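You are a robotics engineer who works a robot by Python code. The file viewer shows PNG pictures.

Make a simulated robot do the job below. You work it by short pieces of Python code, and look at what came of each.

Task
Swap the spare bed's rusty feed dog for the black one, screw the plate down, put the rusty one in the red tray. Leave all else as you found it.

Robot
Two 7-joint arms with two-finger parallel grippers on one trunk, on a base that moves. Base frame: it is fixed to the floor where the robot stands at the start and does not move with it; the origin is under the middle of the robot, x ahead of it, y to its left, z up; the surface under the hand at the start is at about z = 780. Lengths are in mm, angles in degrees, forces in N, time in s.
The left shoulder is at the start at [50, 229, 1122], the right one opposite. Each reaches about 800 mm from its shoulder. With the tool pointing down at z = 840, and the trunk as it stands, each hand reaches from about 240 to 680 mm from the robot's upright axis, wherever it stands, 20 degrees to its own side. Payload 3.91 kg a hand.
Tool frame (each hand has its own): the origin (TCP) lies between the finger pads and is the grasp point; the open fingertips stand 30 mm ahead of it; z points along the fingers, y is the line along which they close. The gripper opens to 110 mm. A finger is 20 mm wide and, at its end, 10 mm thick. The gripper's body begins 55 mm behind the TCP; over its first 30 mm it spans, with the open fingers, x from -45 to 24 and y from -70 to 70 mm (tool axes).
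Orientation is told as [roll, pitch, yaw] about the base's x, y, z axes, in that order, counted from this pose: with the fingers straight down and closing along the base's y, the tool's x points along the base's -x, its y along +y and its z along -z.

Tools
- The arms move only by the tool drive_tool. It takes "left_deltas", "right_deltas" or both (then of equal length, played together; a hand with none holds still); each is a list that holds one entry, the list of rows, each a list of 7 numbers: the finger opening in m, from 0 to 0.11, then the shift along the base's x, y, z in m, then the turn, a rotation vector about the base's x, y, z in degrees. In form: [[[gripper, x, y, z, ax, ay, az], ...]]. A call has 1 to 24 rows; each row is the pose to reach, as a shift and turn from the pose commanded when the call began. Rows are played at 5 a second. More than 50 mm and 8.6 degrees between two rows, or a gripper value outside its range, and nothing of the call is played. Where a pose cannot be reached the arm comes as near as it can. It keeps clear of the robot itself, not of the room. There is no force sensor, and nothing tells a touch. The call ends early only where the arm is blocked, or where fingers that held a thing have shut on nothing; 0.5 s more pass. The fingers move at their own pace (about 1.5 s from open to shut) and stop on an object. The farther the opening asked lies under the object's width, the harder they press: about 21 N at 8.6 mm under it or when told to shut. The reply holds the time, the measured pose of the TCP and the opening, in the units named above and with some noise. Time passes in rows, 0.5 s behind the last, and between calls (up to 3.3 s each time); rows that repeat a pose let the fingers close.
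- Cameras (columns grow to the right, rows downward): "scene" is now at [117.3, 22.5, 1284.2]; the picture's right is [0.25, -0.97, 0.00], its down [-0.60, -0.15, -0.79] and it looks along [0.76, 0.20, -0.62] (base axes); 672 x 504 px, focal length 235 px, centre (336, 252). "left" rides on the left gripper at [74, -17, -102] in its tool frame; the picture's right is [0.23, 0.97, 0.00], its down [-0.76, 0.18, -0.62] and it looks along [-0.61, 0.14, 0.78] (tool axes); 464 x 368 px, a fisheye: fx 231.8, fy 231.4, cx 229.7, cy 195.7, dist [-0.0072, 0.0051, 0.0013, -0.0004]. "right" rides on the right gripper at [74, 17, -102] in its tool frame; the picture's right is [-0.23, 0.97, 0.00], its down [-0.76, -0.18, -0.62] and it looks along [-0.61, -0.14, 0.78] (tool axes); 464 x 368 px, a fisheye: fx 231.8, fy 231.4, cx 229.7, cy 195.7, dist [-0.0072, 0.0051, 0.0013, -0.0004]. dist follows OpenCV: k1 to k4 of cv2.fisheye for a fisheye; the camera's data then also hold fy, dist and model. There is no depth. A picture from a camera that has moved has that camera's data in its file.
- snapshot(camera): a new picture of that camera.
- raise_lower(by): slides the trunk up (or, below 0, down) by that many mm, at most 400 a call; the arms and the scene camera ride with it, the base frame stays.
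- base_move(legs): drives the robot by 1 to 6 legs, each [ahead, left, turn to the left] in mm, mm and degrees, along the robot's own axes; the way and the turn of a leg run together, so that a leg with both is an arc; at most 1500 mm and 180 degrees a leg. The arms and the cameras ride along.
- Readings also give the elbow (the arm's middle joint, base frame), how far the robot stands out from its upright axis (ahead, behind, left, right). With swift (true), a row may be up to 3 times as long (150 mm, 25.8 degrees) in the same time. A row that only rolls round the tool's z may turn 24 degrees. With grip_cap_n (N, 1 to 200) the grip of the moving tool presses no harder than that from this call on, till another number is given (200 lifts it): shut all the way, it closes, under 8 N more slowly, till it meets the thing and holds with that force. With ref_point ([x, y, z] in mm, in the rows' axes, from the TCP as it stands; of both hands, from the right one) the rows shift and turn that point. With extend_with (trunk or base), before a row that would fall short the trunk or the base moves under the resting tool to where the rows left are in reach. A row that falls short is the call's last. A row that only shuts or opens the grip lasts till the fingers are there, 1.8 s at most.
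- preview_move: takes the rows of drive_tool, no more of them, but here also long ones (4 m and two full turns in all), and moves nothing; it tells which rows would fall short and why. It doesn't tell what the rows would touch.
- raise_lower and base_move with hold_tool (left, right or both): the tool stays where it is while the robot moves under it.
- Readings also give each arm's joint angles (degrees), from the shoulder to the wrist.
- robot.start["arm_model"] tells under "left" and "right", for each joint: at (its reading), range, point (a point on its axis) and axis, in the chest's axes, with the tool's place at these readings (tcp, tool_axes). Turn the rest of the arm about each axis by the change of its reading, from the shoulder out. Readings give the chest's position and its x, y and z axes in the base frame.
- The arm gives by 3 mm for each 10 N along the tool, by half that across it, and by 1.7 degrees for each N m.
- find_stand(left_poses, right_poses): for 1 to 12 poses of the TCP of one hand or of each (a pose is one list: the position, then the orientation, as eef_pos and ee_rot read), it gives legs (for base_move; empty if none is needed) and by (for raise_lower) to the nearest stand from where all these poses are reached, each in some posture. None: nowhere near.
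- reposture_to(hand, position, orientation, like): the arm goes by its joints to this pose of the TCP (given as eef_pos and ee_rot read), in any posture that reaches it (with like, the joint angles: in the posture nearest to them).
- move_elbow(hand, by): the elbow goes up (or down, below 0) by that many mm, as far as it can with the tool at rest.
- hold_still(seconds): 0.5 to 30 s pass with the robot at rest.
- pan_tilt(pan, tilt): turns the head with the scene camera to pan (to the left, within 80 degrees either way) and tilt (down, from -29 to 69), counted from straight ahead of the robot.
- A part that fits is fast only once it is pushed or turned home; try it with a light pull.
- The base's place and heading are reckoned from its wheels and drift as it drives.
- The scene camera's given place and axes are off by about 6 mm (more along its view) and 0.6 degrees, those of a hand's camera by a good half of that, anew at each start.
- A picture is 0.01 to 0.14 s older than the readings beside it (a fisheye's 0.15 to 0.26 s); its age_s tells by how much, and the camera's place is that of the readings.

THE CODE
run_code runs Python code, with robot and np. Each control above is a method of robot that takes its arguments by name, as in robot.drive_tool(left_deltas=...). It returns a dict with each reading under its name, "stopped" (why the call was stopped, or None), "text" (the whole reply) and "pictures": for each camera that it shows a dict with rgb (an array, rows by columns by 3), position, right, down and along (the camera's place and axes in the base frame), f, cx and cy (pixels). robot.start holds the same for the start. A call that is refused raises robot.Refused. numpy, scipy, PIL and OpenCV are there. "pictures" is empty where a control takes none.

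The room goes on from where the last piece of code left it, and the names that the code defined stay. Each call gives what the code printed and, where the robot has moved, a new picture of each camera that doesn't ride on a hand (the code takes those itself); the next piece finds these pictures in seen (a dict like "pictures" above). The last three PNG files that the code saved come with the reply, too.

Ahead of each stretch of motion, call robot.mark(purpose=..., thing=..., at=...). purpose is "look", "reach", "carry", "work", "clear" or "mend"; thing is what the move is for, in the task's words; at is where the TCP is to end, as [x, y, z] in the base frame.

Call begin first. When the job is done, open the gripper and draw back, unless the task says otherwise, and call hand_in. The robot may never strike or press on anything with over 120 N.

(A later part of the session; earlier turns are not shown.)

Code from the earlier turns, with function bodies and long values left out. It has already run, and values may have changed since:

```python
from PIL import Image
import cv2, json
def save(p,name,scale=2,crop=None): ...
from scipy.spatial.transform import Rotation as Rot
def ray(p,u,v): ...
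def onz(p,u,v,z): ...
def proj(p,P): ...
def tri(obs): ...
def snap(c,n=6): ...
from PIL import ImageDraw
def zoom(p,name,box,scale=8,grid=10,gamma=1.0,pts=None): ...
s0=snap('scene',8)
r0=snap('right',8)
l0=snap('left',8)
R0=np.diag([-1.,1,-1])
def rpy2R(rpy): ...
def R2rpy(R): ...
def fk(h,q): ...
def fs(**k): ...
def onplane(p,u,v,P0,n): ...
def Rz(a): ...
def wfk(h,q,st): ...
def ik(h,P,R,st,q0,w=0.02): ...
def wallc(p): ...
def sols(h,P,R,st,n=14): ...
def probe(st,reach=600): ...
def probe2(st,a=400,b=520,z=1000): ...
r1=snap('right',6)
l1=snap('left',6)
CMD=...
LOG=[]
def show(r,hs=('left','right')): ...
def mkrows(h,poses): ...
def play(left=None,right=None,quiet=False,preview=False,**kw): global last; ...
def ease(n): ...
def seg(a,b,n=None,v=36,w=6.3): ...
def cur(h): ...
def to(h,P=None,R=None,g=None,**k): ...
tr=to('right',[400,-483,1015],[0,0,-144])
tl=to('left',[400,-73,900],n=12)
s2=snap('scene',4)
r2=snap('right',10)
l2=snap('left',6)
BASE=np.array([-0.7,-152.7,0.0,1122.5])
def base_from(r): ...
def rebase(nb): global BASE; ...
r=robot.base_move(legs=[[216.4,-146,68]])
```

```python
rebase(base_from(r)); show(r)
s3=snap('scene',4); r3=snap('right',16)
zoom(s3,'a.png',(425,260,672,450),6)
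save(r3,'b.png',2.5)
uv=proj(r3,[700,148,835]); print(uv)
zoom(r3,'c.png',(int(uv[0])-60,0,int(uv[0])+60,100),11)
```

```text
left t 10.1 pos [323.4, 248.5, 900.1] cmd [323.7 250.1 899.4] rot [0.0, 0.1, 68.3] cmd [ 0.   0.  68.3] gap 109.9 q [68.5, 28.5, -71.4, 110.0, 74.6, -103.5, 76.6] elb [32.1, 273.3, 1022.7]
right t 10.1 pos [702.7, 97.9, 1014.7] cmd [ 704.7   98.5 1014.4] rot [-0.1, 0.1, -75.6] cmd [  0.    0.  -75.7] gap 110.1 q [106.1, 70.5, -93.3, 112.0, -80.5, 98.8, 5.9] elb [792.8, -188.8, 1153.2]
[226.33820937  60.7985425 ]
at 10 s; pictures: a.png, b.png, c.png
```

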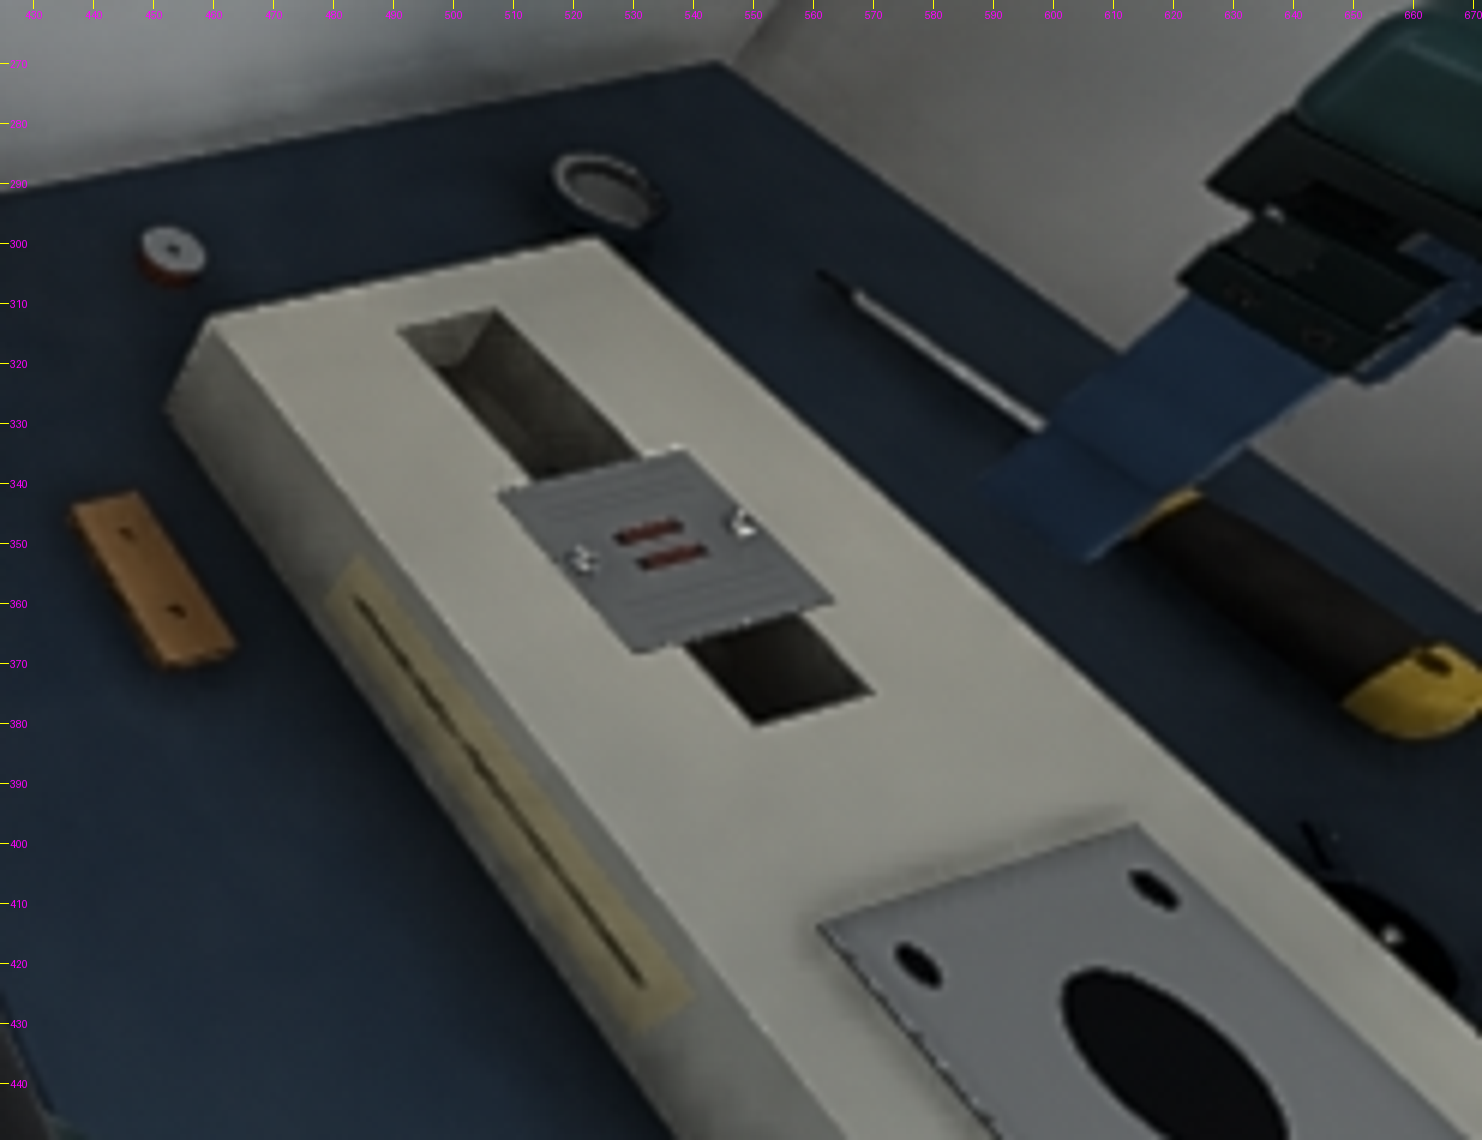

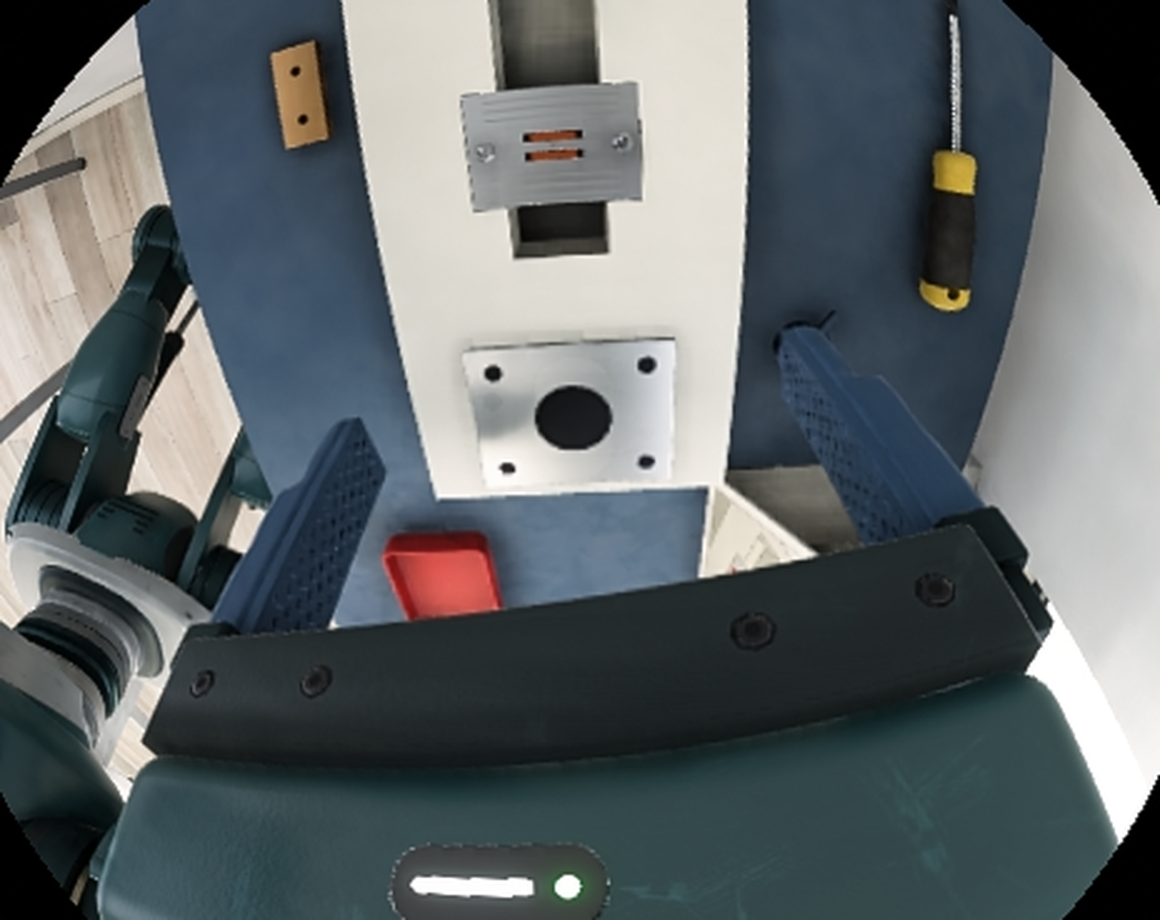

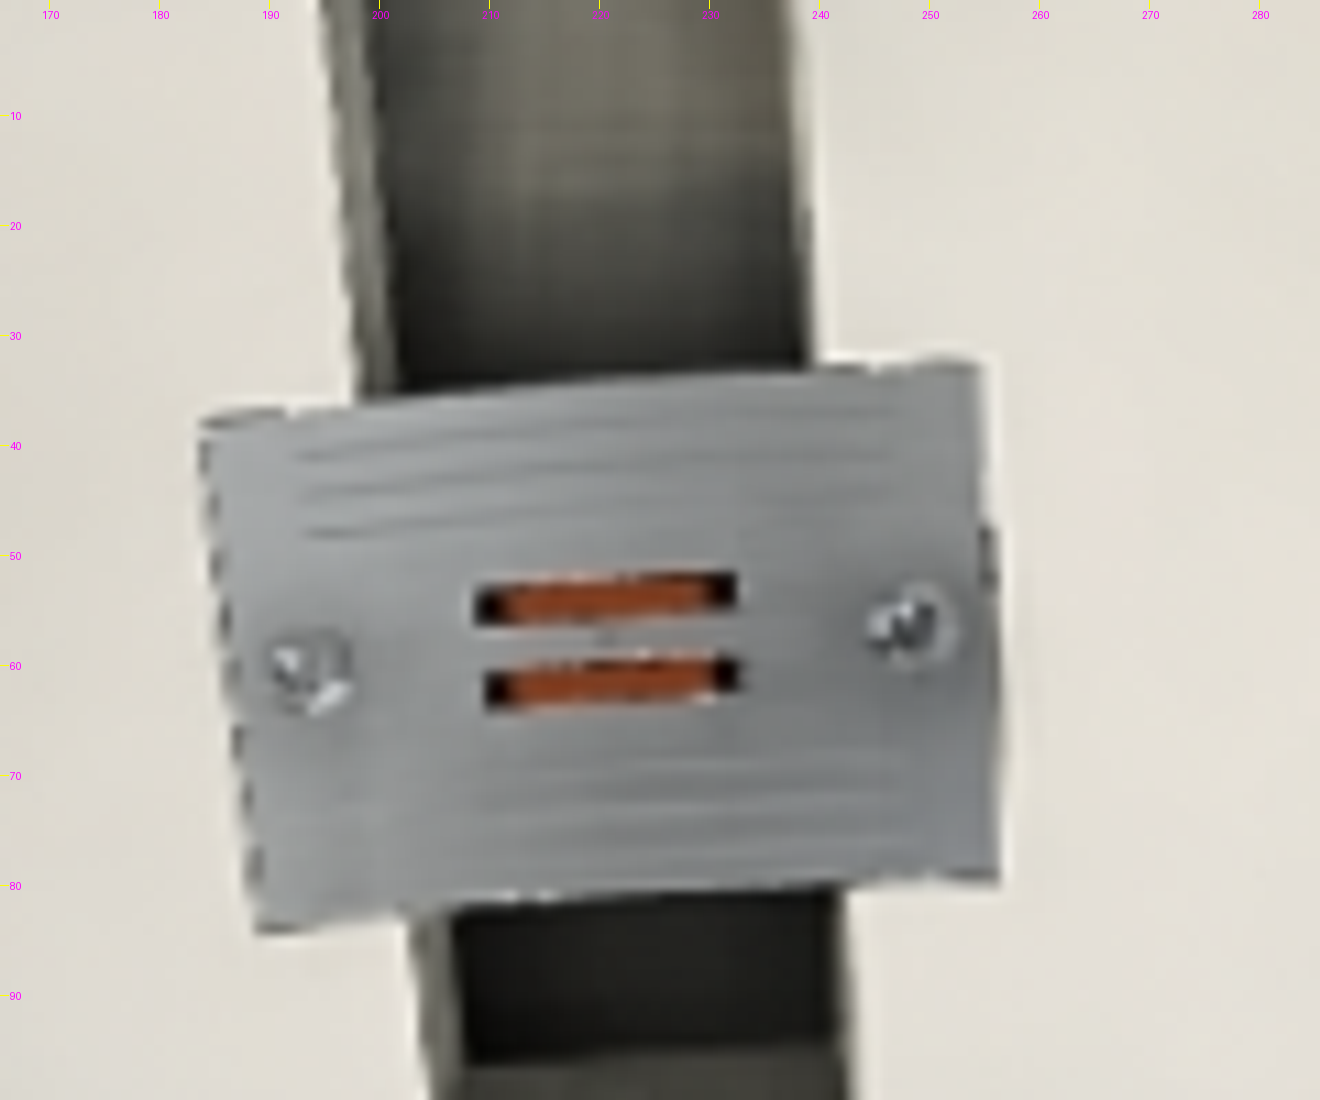

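```python
def ortho(p,name,c,half,z,res=0.25,grid=10,gamma=1.0,pts=None,ret=False):
    # view from above: up = +x, left = +y
    hx,hy=half
    xs=np.arange(c[0]+hx,c[0]-hx,-res); ys=np.arange(c[1]+hy,c[1]-hy,-res)
    X,Y=np.meshgrid(xs,ys,indexing='ij')
    uv=proj(p,np.stack([X,Y,np.full_like(X,z)],-1)).astype(np.float32)
    a=cv2.remap(p.get('rgbf',p['rgb'].astype(np.float32)),uv[...,0],uv[...,1],cv2.INTER_CUBIC)
    if ret: return a,xs,ys
    a=(255*(np.clip(a,0,255)/255.)**gamma).astype(np.uint8)
    im=Image.fromarray(a); d=ImageDraw.Draw(im)
    for x in np.arange(np.ceil(xs[-1]/grid)*grid,xs[0],grid):
        Yp=(xs[0]-x)/res; d.line([(0,Yp),(8,Yp)],fill=(255,255,0)); d.text((10,Yp-5),'%d'%x,fill=(255,0,255))
        for y in np.arange(np.ceil(ys[-1]/grid)*grid,ys[0],grid):
            d.point([((ys[0]-y)/res,Yp)],fill=(255,0,255))
    for y in np.arange(np.ceil(ys[-1]/grid)*grid,ys[0],grid):
        Xp=(ys[0]-y)/res; d.line([(Xp,0),(Xp,8)],fill=(255,255,0)); d.text((Xp-8,9),'%d'%y,fill=(255,0,255))
    if pts is not None:
        for q in pts:
            Xp=(ys[0]-q[1])/res; Yp=(xs[0]-q[0])/res; d.ellipse([Xp-2,Yp-2,Xp+2,Yp+2],fill=(0,255,0))
    if name: im.save(name)
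    return im
ortho(r3,'a.png',(930,160),(130,150),794,0.25,gamma=0.7)
ortho(s3,'b.png',(930,160),(130,150),794,0.25,gamma=0.6)
print('screw1',tri([(r3,193.7,60.8),(s3,521.3,352.8),(r1,430,174.3),(s0,342,251.3)]))
print('screw2',tri([(r3,248.3,56.5),(s3,548.3,346.5),(r1,424.3,198),(s0,344.8,240.5)]))
print('hole1',tri([(r3,120.6,47.4),(s3,454,361),(l0,161.3,178),(r0,376.5,116.5)]))
print('tip',tri([(s3,561,304.5),(r1,424,227),(s0,325.5,221)]))
print('plate corner',tri([(r3,188.8,84.3),(s3,530.3,368.3),(r1,420.8,174),(s0,351,254.3)]))
```

```text
screw1 (array([665.45435956, 148.74923731, 842.47240535]), [array([2. , 0.2]), array([4. , 4.6]), array([3.1, 0.2]), array([-1.5,  1. ])])
screw2 (array([727.58054347, 153.89827039, 842.24596121]), [array([2.6, 0.8]), array([3.5, 4.6]), array([ 2.6, -0.7]), array([-1.4,  0.2])])
hole1 (array([552.90944232, 174.84700012, 792.52450368]), [array([0.8, 0.1]), array([1.5, 3.2]), array([ 1. , -0.2]), array([ 3.4, -0.5])])
tip (array([932.80883976, 285.44721763, 778.53360779]), [array([4.8, 3.6]), array([ 1.2, -0.1]), array([-2. ,  0.1])])
plate corner (array([659.41185227, 119.51753684, 841.85284753]), [array([2.4, 0.6]), array([3.8, 4.9]), array([3.3, 0. ]), array([-1.5,  0.9])])
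at 10 s; pictures: a.png, b.png
```

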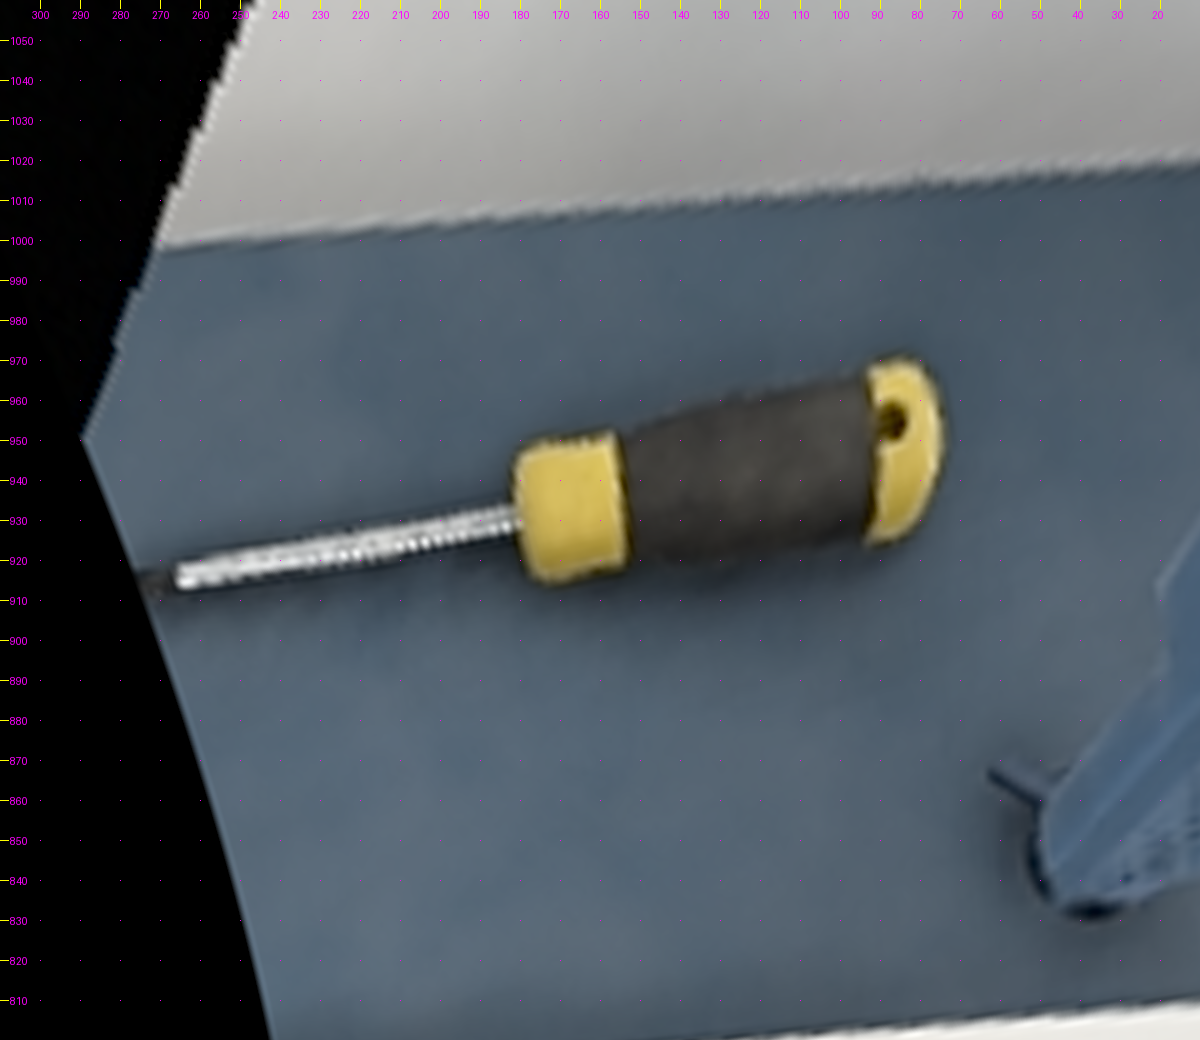

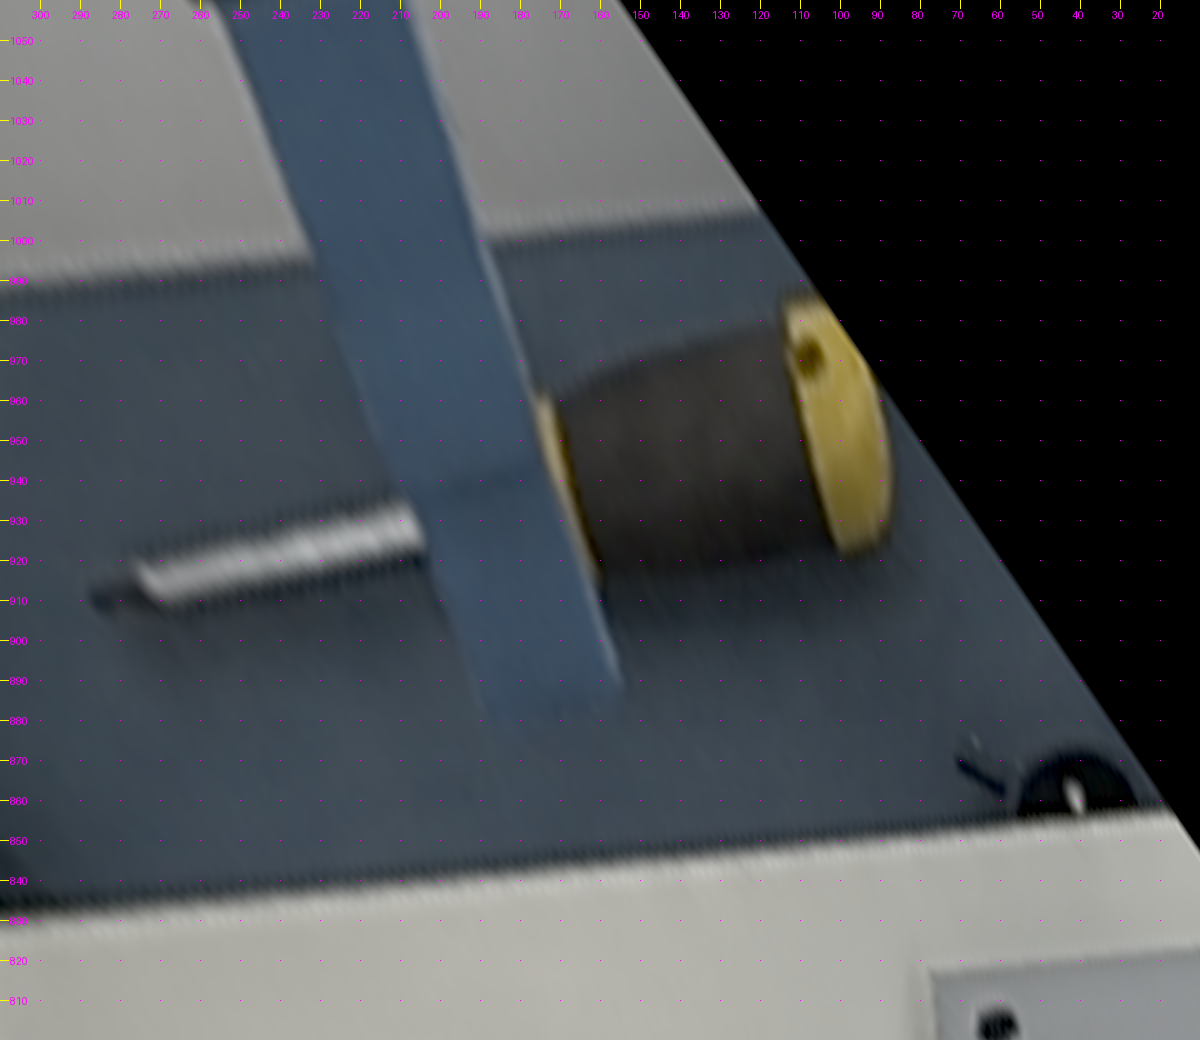

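```python
robot.mark(purpose="reach",thing="screwdriver",at=[932,168,814])
Rg=rpy2R([3,0,-80]); print(Rg[:,2])
tr=to('right',[927,168,868],Rg,g=62)
play(right=tr,preview=True)
r=play(right=tr); print(r['chest position'])
r4=snap('right',16)
save(r4,'a.png',2.5)
ortho(r4,'b.png',(930,160),(100,130),797,0.2,gamma=0.7)
```

```text
[ 0.05154086  0.00908804 -0.99862953]
8 rows: every row is in reach
right t 12.2 pos [927.3, 165.4, 867.4] cmd [927. 168. 868.] rot [2.6, -0.1, -79.7] cmd [  3.  -0. -80.] gap 61.9 q [85.9, 54.0, -96.9, 51.2, -87.7, 79.0, -34.7] elb [776.0, -93.3, 1106.7]
[249.0, -152.0, 1121.9]
at 12 s; pictures: scene, a.png, b.png
```

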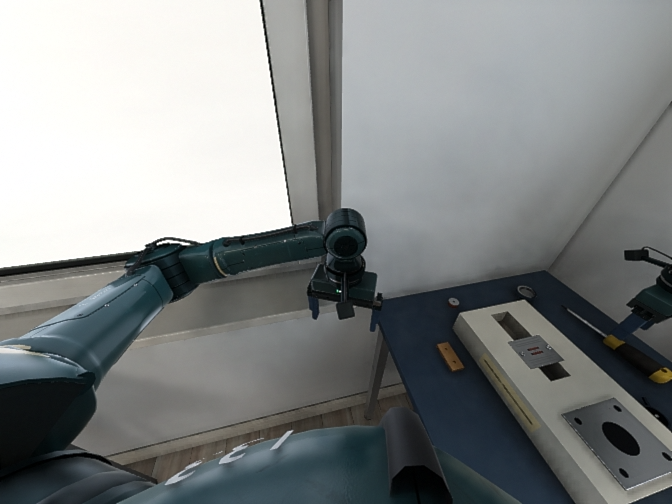

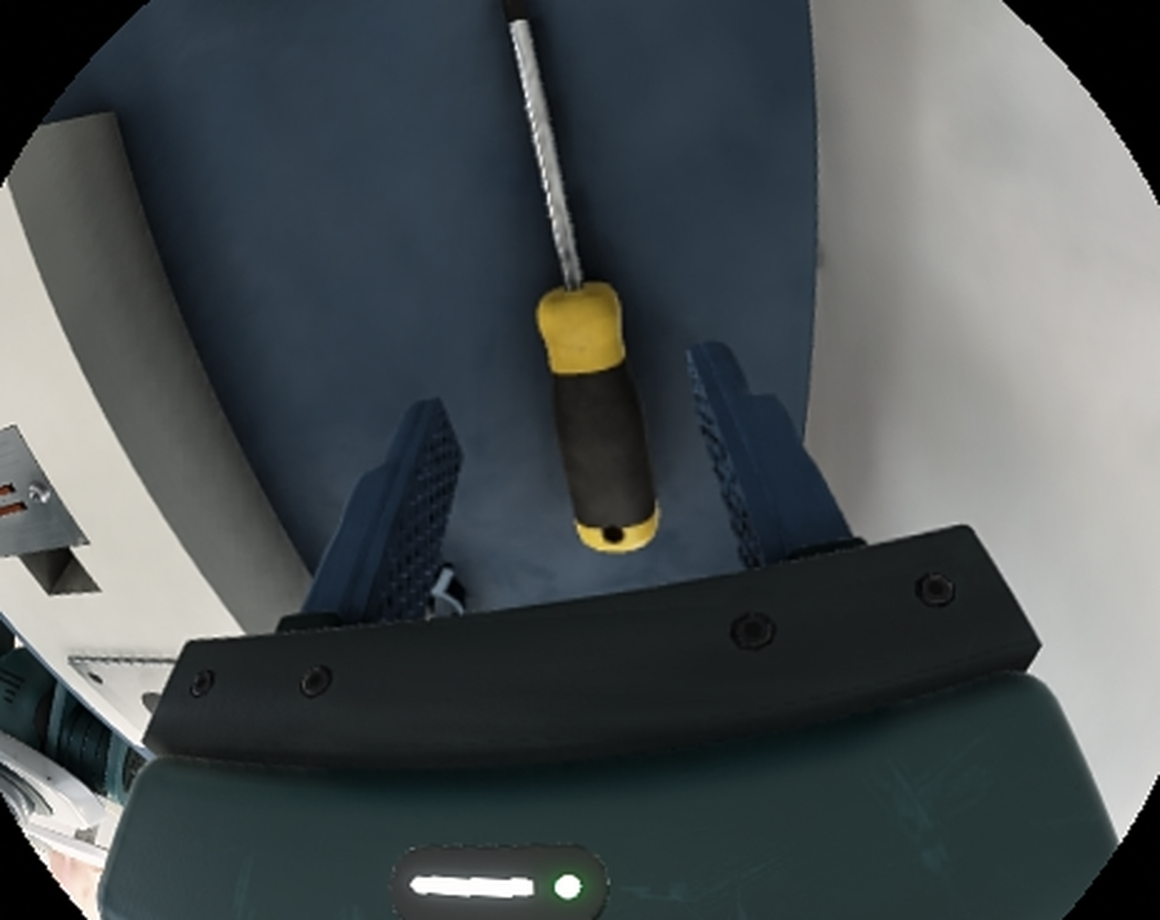

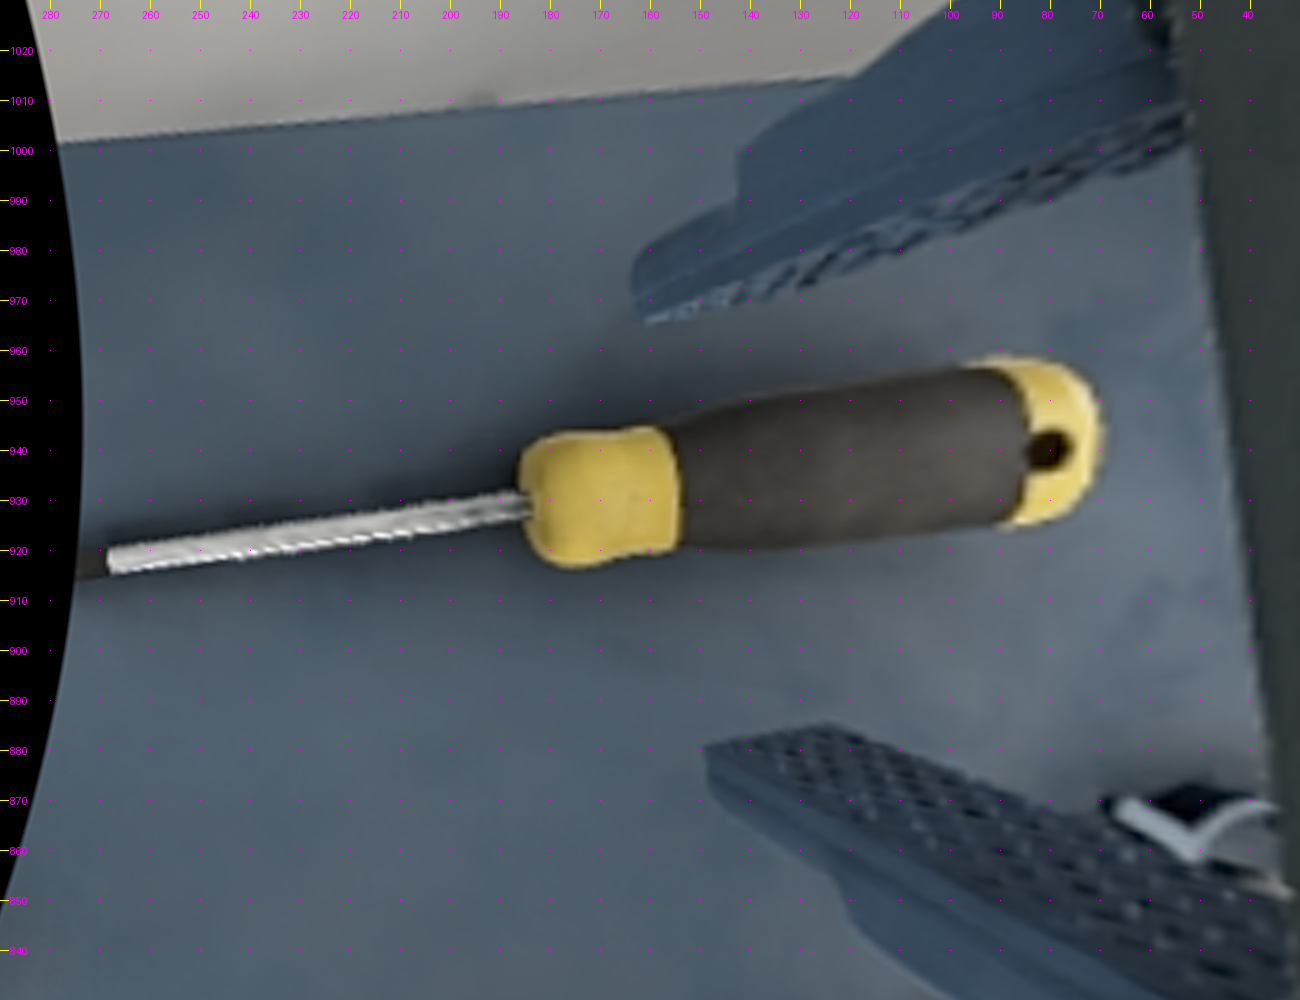

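```python
def camR(p): return np.array([p['right'],p['down'],p['along']]).T
def orthon(M):
    U,_,Vt=np.linalg.svd(M); return U@Vt
MNT={'left':(np.array([74,-17,-102.]),orthon(np.array([[0.227,0.974,0],[-0.762,0.178,-0.623],[-0.607,0.142,0.782]]).T)),
     'right':(np.array([74,17,-102.]),orthon(np.array([[-0.227,0.974,0],[-0.762,-0.178,-0.623],[-0.607,-0.142,0.782]]).T))}
def cam2tcp(h,p):
    R=orthon(camR(p))@MNT[h][1].T; return np.array(p['position'])-R@MNT[h][0],R
for h,p in [('right',r0),('right',r1),('right',r2),('right',r3),('right',r4),('left',l0),('left',l1),('left',l2)]:
    P,R=cam2tcp(h,p); print(h,P.round(1),R2rpy(R).round(2))
Rg=rpy2R([2.5,0,-82.3])
SD_GRASP=(np.array([930.5,168,815.5]),Rg)
tr=to('right',SD_GRASP[0],Rg,g=48,n=5)
tr+=[(SD_GRASP[0],Rg,48),(SD_GRASP[0],Rg,0)]
r=play(right=tr); print(r['chest position'])
r5=snap('right',8); save(r5,'a.png',2.5); print(cam2tcp('right',r5)[0])
```

```text
right [ 475.5  -72.9 1030.5] [-0.04 -0.01 -0.11]
right [ 473.3 -226.5 1030.2] [ 0.1  -0.03 -0.12]
right [ 399.2 -483.5 1014.7] [  -0.16    0.2  -144.06]
right [ 705.2   96.9 1014.7] [  0.08   0.09 -75.57]
right [925.5 166.1 868.6] [  2.71  -0.1  -79.63]
left [492.8 228.1 872.5] [-0.08  0.09 -0.06]
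left [491.2  76.1 874.6] [ 0.14 -0.02  0.02]
left [401.4 -73.3 900.4] [ 0.06 -0.05 -0.09]
right t 14.2 pos [929.8, 165.7, 816.3] cmd [930.5 168.  815.5] rot [2.6, -0.2, -81.9] cmd [  2.5   0.  -82.3] gap 26.6 q [79.6, 50.7, -96.6, 45.0, -86.5, 73.5, -35.2] elb [769.8, -80.7, 1080.0]
[249.1, -151.9, 1121.9]
[929.53227715 166.61425923 815.76550295]
at 14 s; pictures: scene, a.png
```

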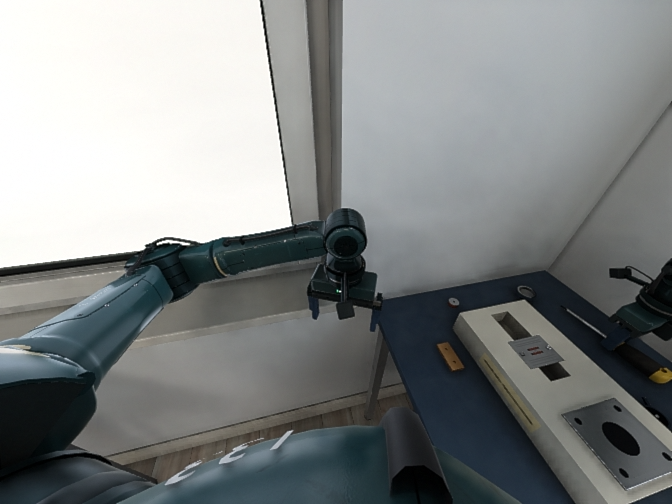

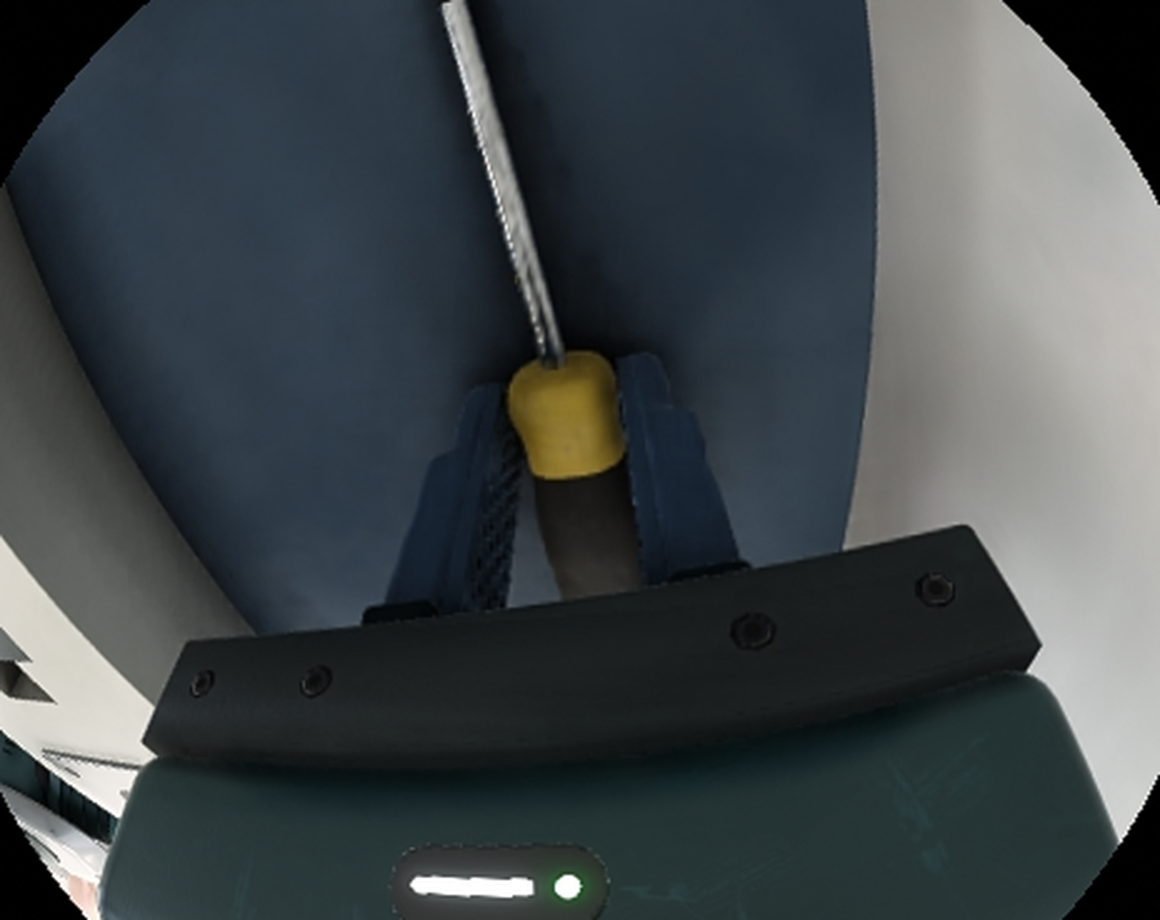

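```python
zoom(s3,'a.png',(270,100,430,360),4,grid=10,gamma=0.7)
zoom(s2,'b.png',(0,130,230,370),4,grid=10,gamma=0.7)
save(l2,'c.png',2)
print(s3['position'],s2['position'])
```

```text
[ 271.7  -35.4 1284.2] [ 116.7 -130.2 1284.1]
at 14 s; pictures: a.png, b.png, c.png
```

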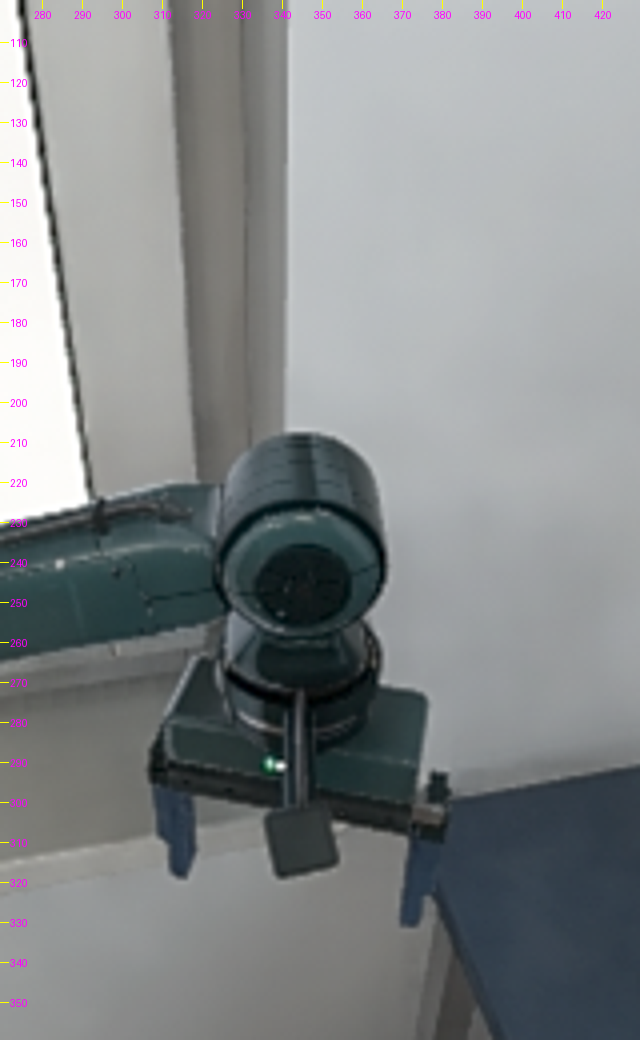

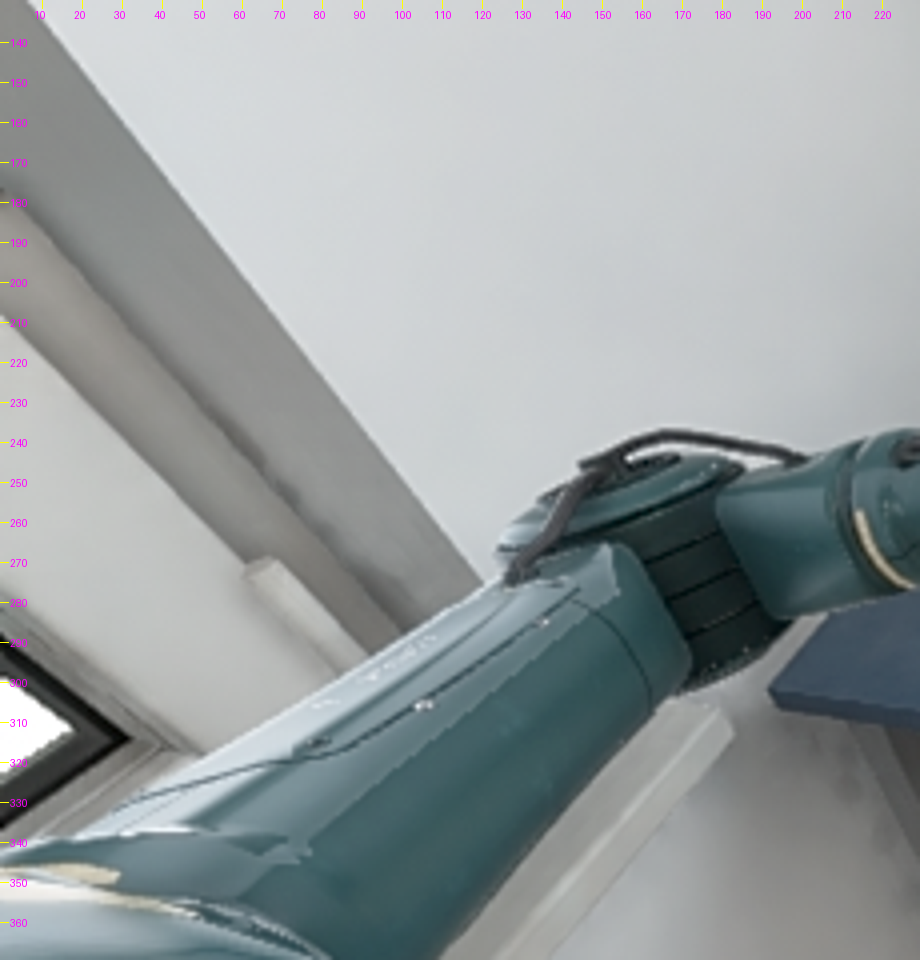

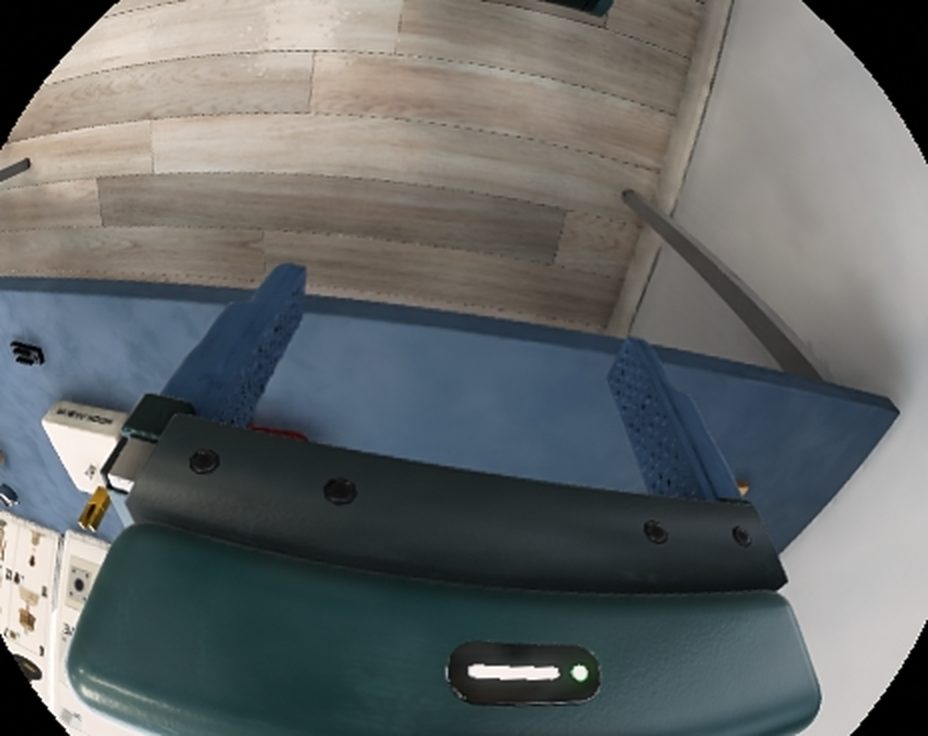

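```python
A=[];b=[]
for p,uv in [(s0,(148,229)),(s2,(65,205)),(s3,(341,180))]:
    d=ray(p,*uv)[:2]; d/=np.linalg.norm(d); n=np.array([-d[1],d[0]]); A.append(n); b.append(n@p['position'][:2]); print(np.degrees(np.arctan2(d[1],d[0])))
print(np.linalg.lstsq(np.array(A),np.array(b),rcond=None)[0], np.linalg.solve(np.array(A[:2]),np.array(b[:2])))
print('table corner',onz(l2,449,205,780),onz(s2,191.5,302,780),onz(s0,240.5,311.5,780),onz(s3,382,300,780))
def Rhor(az,pitch=0):
    # fingers along azimuth az, dipped by pitch; camera below
    return Rz(az)@Rot.from_euler('y',-(90-pitch),degrees=True).as_matrix()@R0
stB=(249,-162,33,1242)
for h,P,R in [('right',[620,60,1010],Rhor(75)),('right',[620,60,1010],Rhor(95)),('right',[665,115,885],Rhor(85,45)),('right',[728,118,885],Rhor(85,45)),('right',[699,150,865],rpy2R([0,0,5])),('left',[625,80,1075],rpy2R([0,0,0])),('left',[553,205,977],rpy2R([0,0,0])),('left',[730,153,1022],rpy2R([0,0,0]))]:
    print(h,P,'z',R[:,2].round(2),'x',R[:,0].round(2))
    for q,pts in sorted(sols(h,P,R,stB,12),key=lambda s:s[1][3][2]):
        print('   ',q.round(),pts[3].round(),'corner',round(np.hypot(pts[3][0]-340,pts[3][1]-380)))
```

```text
57.6991053919119
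66.00978990259435
81.40708058174161
[332.22075032 359.66052138] [344.80046145 382.35770418]
table corner [428.41553588 360.79177851 780.        ] [427.87201683 357.23605445 780.        ] [432.87911266 362.45820459 780.        ] [452.5049915  374.09466425 780.        ]
right [620, 60, 1010] z [ 0.26  0.97 -0.  ] x [-0. -0. -1.]
    [ -3.  17. -30. 119.  34. -18. -19.] [ 462. -395.  943.] corner 785
    [  3.  25. -38. 119.   6. -14.  16.] [ 507. -413.  958.] corner 810
    [  5.  28. -41. 119.  -5. -14.  28.] [ 520. -416.  963.] corner 816
    [ 29.  41. -70. 119. -51. -28.  92.] [ 623. -419. 1030.] corner 848
    [ 33.  42. -75. 119. -53. -30.  96.] [ 635. -416. 1041.] corner 848
    [ 46.  44. -90. 119. -56. -38. 107.] [ 668. -400. 1076.] corner 846
right [620, 60, 1010] z [-0.09  1.   -0.  ] x [ 0. -0. -1.]
    [  2.  18. -23. 112.  86. -37. -63.] [ 489. -383.  945.] corner 777
    [  2.  18. -23. 112.  86. -37. -63.] [ 489. -383.  945.] corner 778
    [  5.  23. -28. 112.  89. -31. -62.] [ 514. -398.  956.] corner 798
    [ 15.  35. -43. 112. 103. -16. -66.] [ 575. -423.  993.] corner 837
    [  31.   44.  -65.  111. -164.   -5. -150.] [ 635. -428. 1046.] corner 860
    [  34.   45.  -69.  111. -140.   -6. -172.] [ 643. -426. 1055.] corner 861
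    [ 53.  48. -91. 112.  80.  18. -24.] [ 682. -411. 1106.] corner 861
    [ 59.  47. -99. 112.  84.  22. -25.] [ 692. -403. 1122.] corner 858
right [665, 115, 885] z [ 0.06  0.7  -0.71] x [-0.06 -0.7  -0.71]
    [  12.  -13.  -11.   93. -161.   73.  138.] [ 443. -223.  951.] corner 611
    [  11.  -17.   -7.   93. -164.   74.  134.] [ 427. -207.  956.] corner 593
    [ 27.  16. -44.  93.  36. -57.  -9.] [ 579. -307.  978.] corner 727
    [ 33.  22. -55.  93.  39. -51.  -0.] [ 614. -316. 1003.] corner 748
    [ 41.  25. -65.  93.  41. -46.   8.] [ 641. -319. 1029.] corner 761
    [ 55.  29. -85.  93.  42. -37.  23.] [ 682. -311. 1082.] corner 771
    [ 56.  29. -87.  93.  42. -36.  24.] [ 684. -310. 1087.] corner 771
    [ 57.  29. -88.  93.  42. -36.  26.] [ 686. -309. 1090.] corner 771
    [  68.   28. -103.   93.   39.  -29.   40.] [ 704. -293. 1132.] corner 765
    [  81.   23. -120.   93.   28.  -22.   65.] [ 714. -261. 1186.] corner 743
right [728, 118, 885] z [ 0.06  0.7  -0.71] x [-0.06 -0.7  -0.71]
    [  22.   -3.  -15.   82. -150.   68.  141.] [ 519. -236.  964.] corner 641
    [ 35.  18. -45.  82.  47. -52. -16.] [ 612. -297. 1003.] corner 730
    [ 36.  19. -48.  82.  49. -51. -15.] [ 620. -300. 1010.] corner 736
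    [ 44.  25. -62.  82.  54. -44.  -7.] [ 652. -309. 1041.] corner 756
    [ 48.  26. -68.  82.  56. -40.  -3.] [ 664. -310. 1056.] corner 762
    [ 50.  27. -71.  82.  57. -39.  -1.] [ 670. -309. 1064.] corner 764
    [  61.   29.  -88.   82. -120.   30. -172.] [ 694. -303. 1105.] corner 769
    [  92.   16. -139.   82.   -7.   -6.  115.] [ 708. -223. 1237.] corner 707
right [699, 150, 865] z [ 0.  0. -1.] x [-1.   -0.09  0.  ]
    [ 48. -19. -19.  41.   2. -92.  55.] [ 549. -110. 1064.] corner 533
    [ 47. -23. -10.  41.  -8. -92.  51.] [ 535. -101. 1064.] corner 519
    [  62.   -6.  -70.   41. -125.   83. -108.] [ 617. -135. 1104.] corner 585
    [ 62.  -6. -70.  41.  55. -83.  72.] [ 618. -135. 1104.] corner 585
    [  66.   -5.  -81.   41. -114.   79. -106.] [ 627. -135. 1120.] corner 589
    [ 67.  -5. -84.  41.  69. -78.  75.] [ 629. -134. 1124.] corner 589
    [ 70.  -5. -91.  41.  76. -75.  76.] [ 633. -132. 1136.] corner 590
    [  74.   -5. -101.   41.  -94.   71. -104.] [ 636. -128. 1152.] corner 588
    [  79.   -7. -117.   41.  -77.   65. -104.] [ 636. -118. 1176.] corner 579
left [625, 80, 1075] z [ 0.  0. -1.] x [-1.  0.  0.]
    [  70.    8.  -60.   90.   68. -115.   39.] [ 399.  238. 1145.] corner 154
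    [  70.    8.  -60.   90.   68. -115.   39.] [ 399.  238. 1145.] corner 154
    [  70.    8.  -60.   90.   68. -115.   39.] [ 399.  238. 1145.] corner 154
    [  70.    8.  -60.   90.   68. -115.   39.] [ 399.  238. 1145.] corner 154
    [  73.    9.  -64.   90.   71. -112.   40.] [ 398.  246. 1158.] corner 146
    [  76.   11.  -69.   90.   76. -108.   41.] [ 397.  255. 1176.] corner 138
    [  98.   14.  -95.   90.  -82.   86. -137.] [ 391.  268. 1281.] corner 123
left [553, 205, 977] z [ 0.  0. -1.] x [-1.  0.  0.]
    [  46.   25.  -44.  101.   51. -115.   17.] [ 284.  273. 1052.] corner 121
    [  46.   25.  -44.  101.   51. -115.   17.] [ 284.  273. 1052.] corner 121
    [  56.   32.  -59.  101.   63. -105.   24.] [ 279.  309. 1099.] corner 94
    [ 79.  37. -90. 101.  81. -85.  31.] [ 286.  340. 1195.] corner 67
    [  88.   37. -102.  101.  -94.   78. -149.] [ 292.  341. 1231.] corner 62
left [730, 153, 1022] z [ 0.  0. -1.] x [-1.  0.  0.]
    [  61.  -20.  -12.   48.    1. -112.   -9.] [ 447.  107. 1120.] corner 293
    [  63.  -16.  -21.   48.   12. -111.   -4.] [ 444.  126. 1122.] corner 274
    [  71.   -5.  -52.   48.   48. -104.    9.] [ 437.  182. 1154.] corner 220
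    [  95.   -1. -108.   49.  -74.   80. -166.] [ 438.  206. 1261.] corner 199
at 14 s; pictures: none, as the robot has not moved
```

```python
SD_BASE=BASE.copy(); SD_Q=r['right_joint angles']
robot.mark(purpose="carry",thing="screwdriver",at=[635,85,995])
r=robot.raise_lower(by=130); print(r['text'])
```

```text
time: 16.9
left_eef_pos: [323.1, 249.8, 978.6]
left_ee_rot: [0.0, 0.1, 68.3]
left_finger_gap: 109.9
left_joint angles: [68.8, 28.5, -71.7, 109.9, 74.8, -103.3, 76.6]
left_elbow: [29.8, 275.3, 1106.1]
right_eef_pos: [930.7, 167.6, 893.8]
right_ee_rot: [2.6, -0.2, -81.9]
right_finger_gap: 26.6
right_joint angles: [80.7, 50.6, -99.1, 45.1, -84.9, 72.8, -35.2]
right_elbow: [767.2, -80.4, 1163.1]
trunk travel left (down, up): [-421.0, 82.0]
robot x, y, heading: [251.4, -150.5, 68.3]
stands out: [643.0, 295.0, 424.0, 572.0]
chest position: [248.6, -152.5, 1200.7]
chest axes: [[0.3695, 0.9292, -0.0001], [-0.9292, 0.3695, 0.0001], [0.0001, 0.0001, 1.0]]
head pan, tilt: [14.4, 38.1]
stopped: the arm was blocked (the scanner: something stands in the trunk's way); the commanded pose is now the measured one
at 17 s; pictures: scene
```

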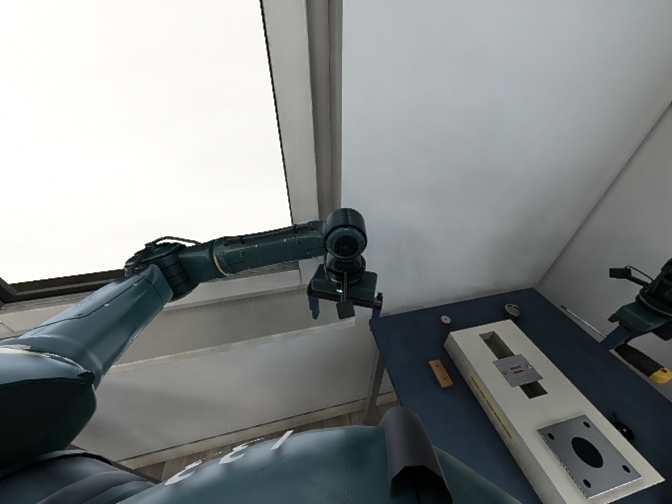

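```python
BASE=np.array([249.2,-151.9,68.3,1200.7])
CMD['left'].update(P=np.array([323.4,249.4,978.6]),R=rpy2R([0,0.05,68.3]))
CMD['right'].update(P=np.array([930.0,166.7,894.4]),R=rpy2R([2.55,-0.15,-81.9]))
stB=np.array([257,-185,35.5,1200.7])
def B2cur(P,R):
    D=Rz(BASE[2]-stB[2]); return D@(np.array(P,float)-stB[[0,1,3]])+BASE[[0,1,3]], D@R
PH,RH=B2cur([625,70,975],Rhor(72)); PL,RL=B2cur([631,90,1140],rpy2R([0,0,-18]))
print(PH,R2rpy(RH),PL,R2rpy(RL))
q1,e=ik('right',np.array([800,130,985.]),rpy2R([0,0,-110]),BASE,np.array(r['right_joint angles'])); print(q1.round(),e)
q2,e=ik('right',PH,RH,BASE,np.array([12,30,-48,115,-25,-18,50.])); print(q2.round(),e)
ql,e=ik('left',PL,RL,BASE,np.array(r['left_joint angles'])); print(ql.round(),e,wfk('left',ql,BASE)[2][3],wfk('left',ql,stB)[2][3])
for s in np.linspace(0,1,9):
    P,R,pts=wfk('right',q1+(q2-q1)*s,BASE)
    print(P.round(),'tip',(P+R@[113,0,24]).round(),'butt',(P+R@[-95,0,18]).round(),'cam',(P+R@[95,17,-105]).round(),'elb',pts[3].round())
print('dog',onz(r1,136,153.5,784),onz(r0,78,171.5,784))
```

```text
solution.py:74: UserWarning: Gimbal lock detected. Setting third angle to zero since it is not possible to uniquely determine all angles.
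[420.39291646 261.79310528 975.        ] [104.8 -90.    0. ] [ 414.60215188  281.85468661 1140.        ] [ 0.   0.  14.8]
[ 91.  68. -96.  92. -90.  85.  22.] 0.01530075158469957
[ 10.  26. -47. 118. -27. -22.  50.] 0.001323792831525446
[  90.    9.  -65.   82.   86. -114.   18.] 0.013595210922701148 [ 139.98936606  277.90391498 1207.74467705] [ 398.02949792  235.43911404 1207.74467705]
[800. 130. 985.] tip [839. 236. 961.] butt [768.  41. 967.] cam [ 848.  213. 1090.] elb [ 790. -169. 1202.]
[704. 181. 953.] tip [733. 292. 937.] butt [670.  94. 929.] cam [ 775.  251. 1055.] elb [ 786. -143. 1176.]
[602. 213. 939.] tip [630. 325. 927.] butt [559. 129. 917.] cam [ 703.  270. 1022.] elb [ 778. -122. 1143.]
[511. 231. 945.] tip [544. 341. 929.] butt [455. 153. 936.] cam [638. 275. 993.] elb [ 764. -108. 1104.]
[441. 243. 967.] tip [481. 347. 937.] butt [376. 172. 979.] cam [582. 268. 967.] elb [ 745. -104. 1063.]
[402. 252. 992.] tip [444. 346. 939.] butt [ 335.  196. 1033.] cam [535. 251. 942.] elb [ 720. -109. 1021.]
[ 390.  262. 1008.] tip [427. 338. 928.] butt [ 334.  226. 1077.] cam [496. 226. 919.] elb [ 691. -124.  982.]
[ 400.  267. 1003.] tip [421. 319. 902.] butt [ 366.  258. 1093.] cam [462. 194. 897.] elb [ 656. -147.  948.]
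[420. 262. 975.] tip [414. 285. 862.] butt [ 416.  279. 1070.] cam [431. 156. 880.] elb [ 617. -178.  922.]
dog [ 537.30937007 -412.83840299  784.        ] [ 537.68638373 -410.34961764  784.        ]
at 17 s; pictures: none, as the robot has not moved
```

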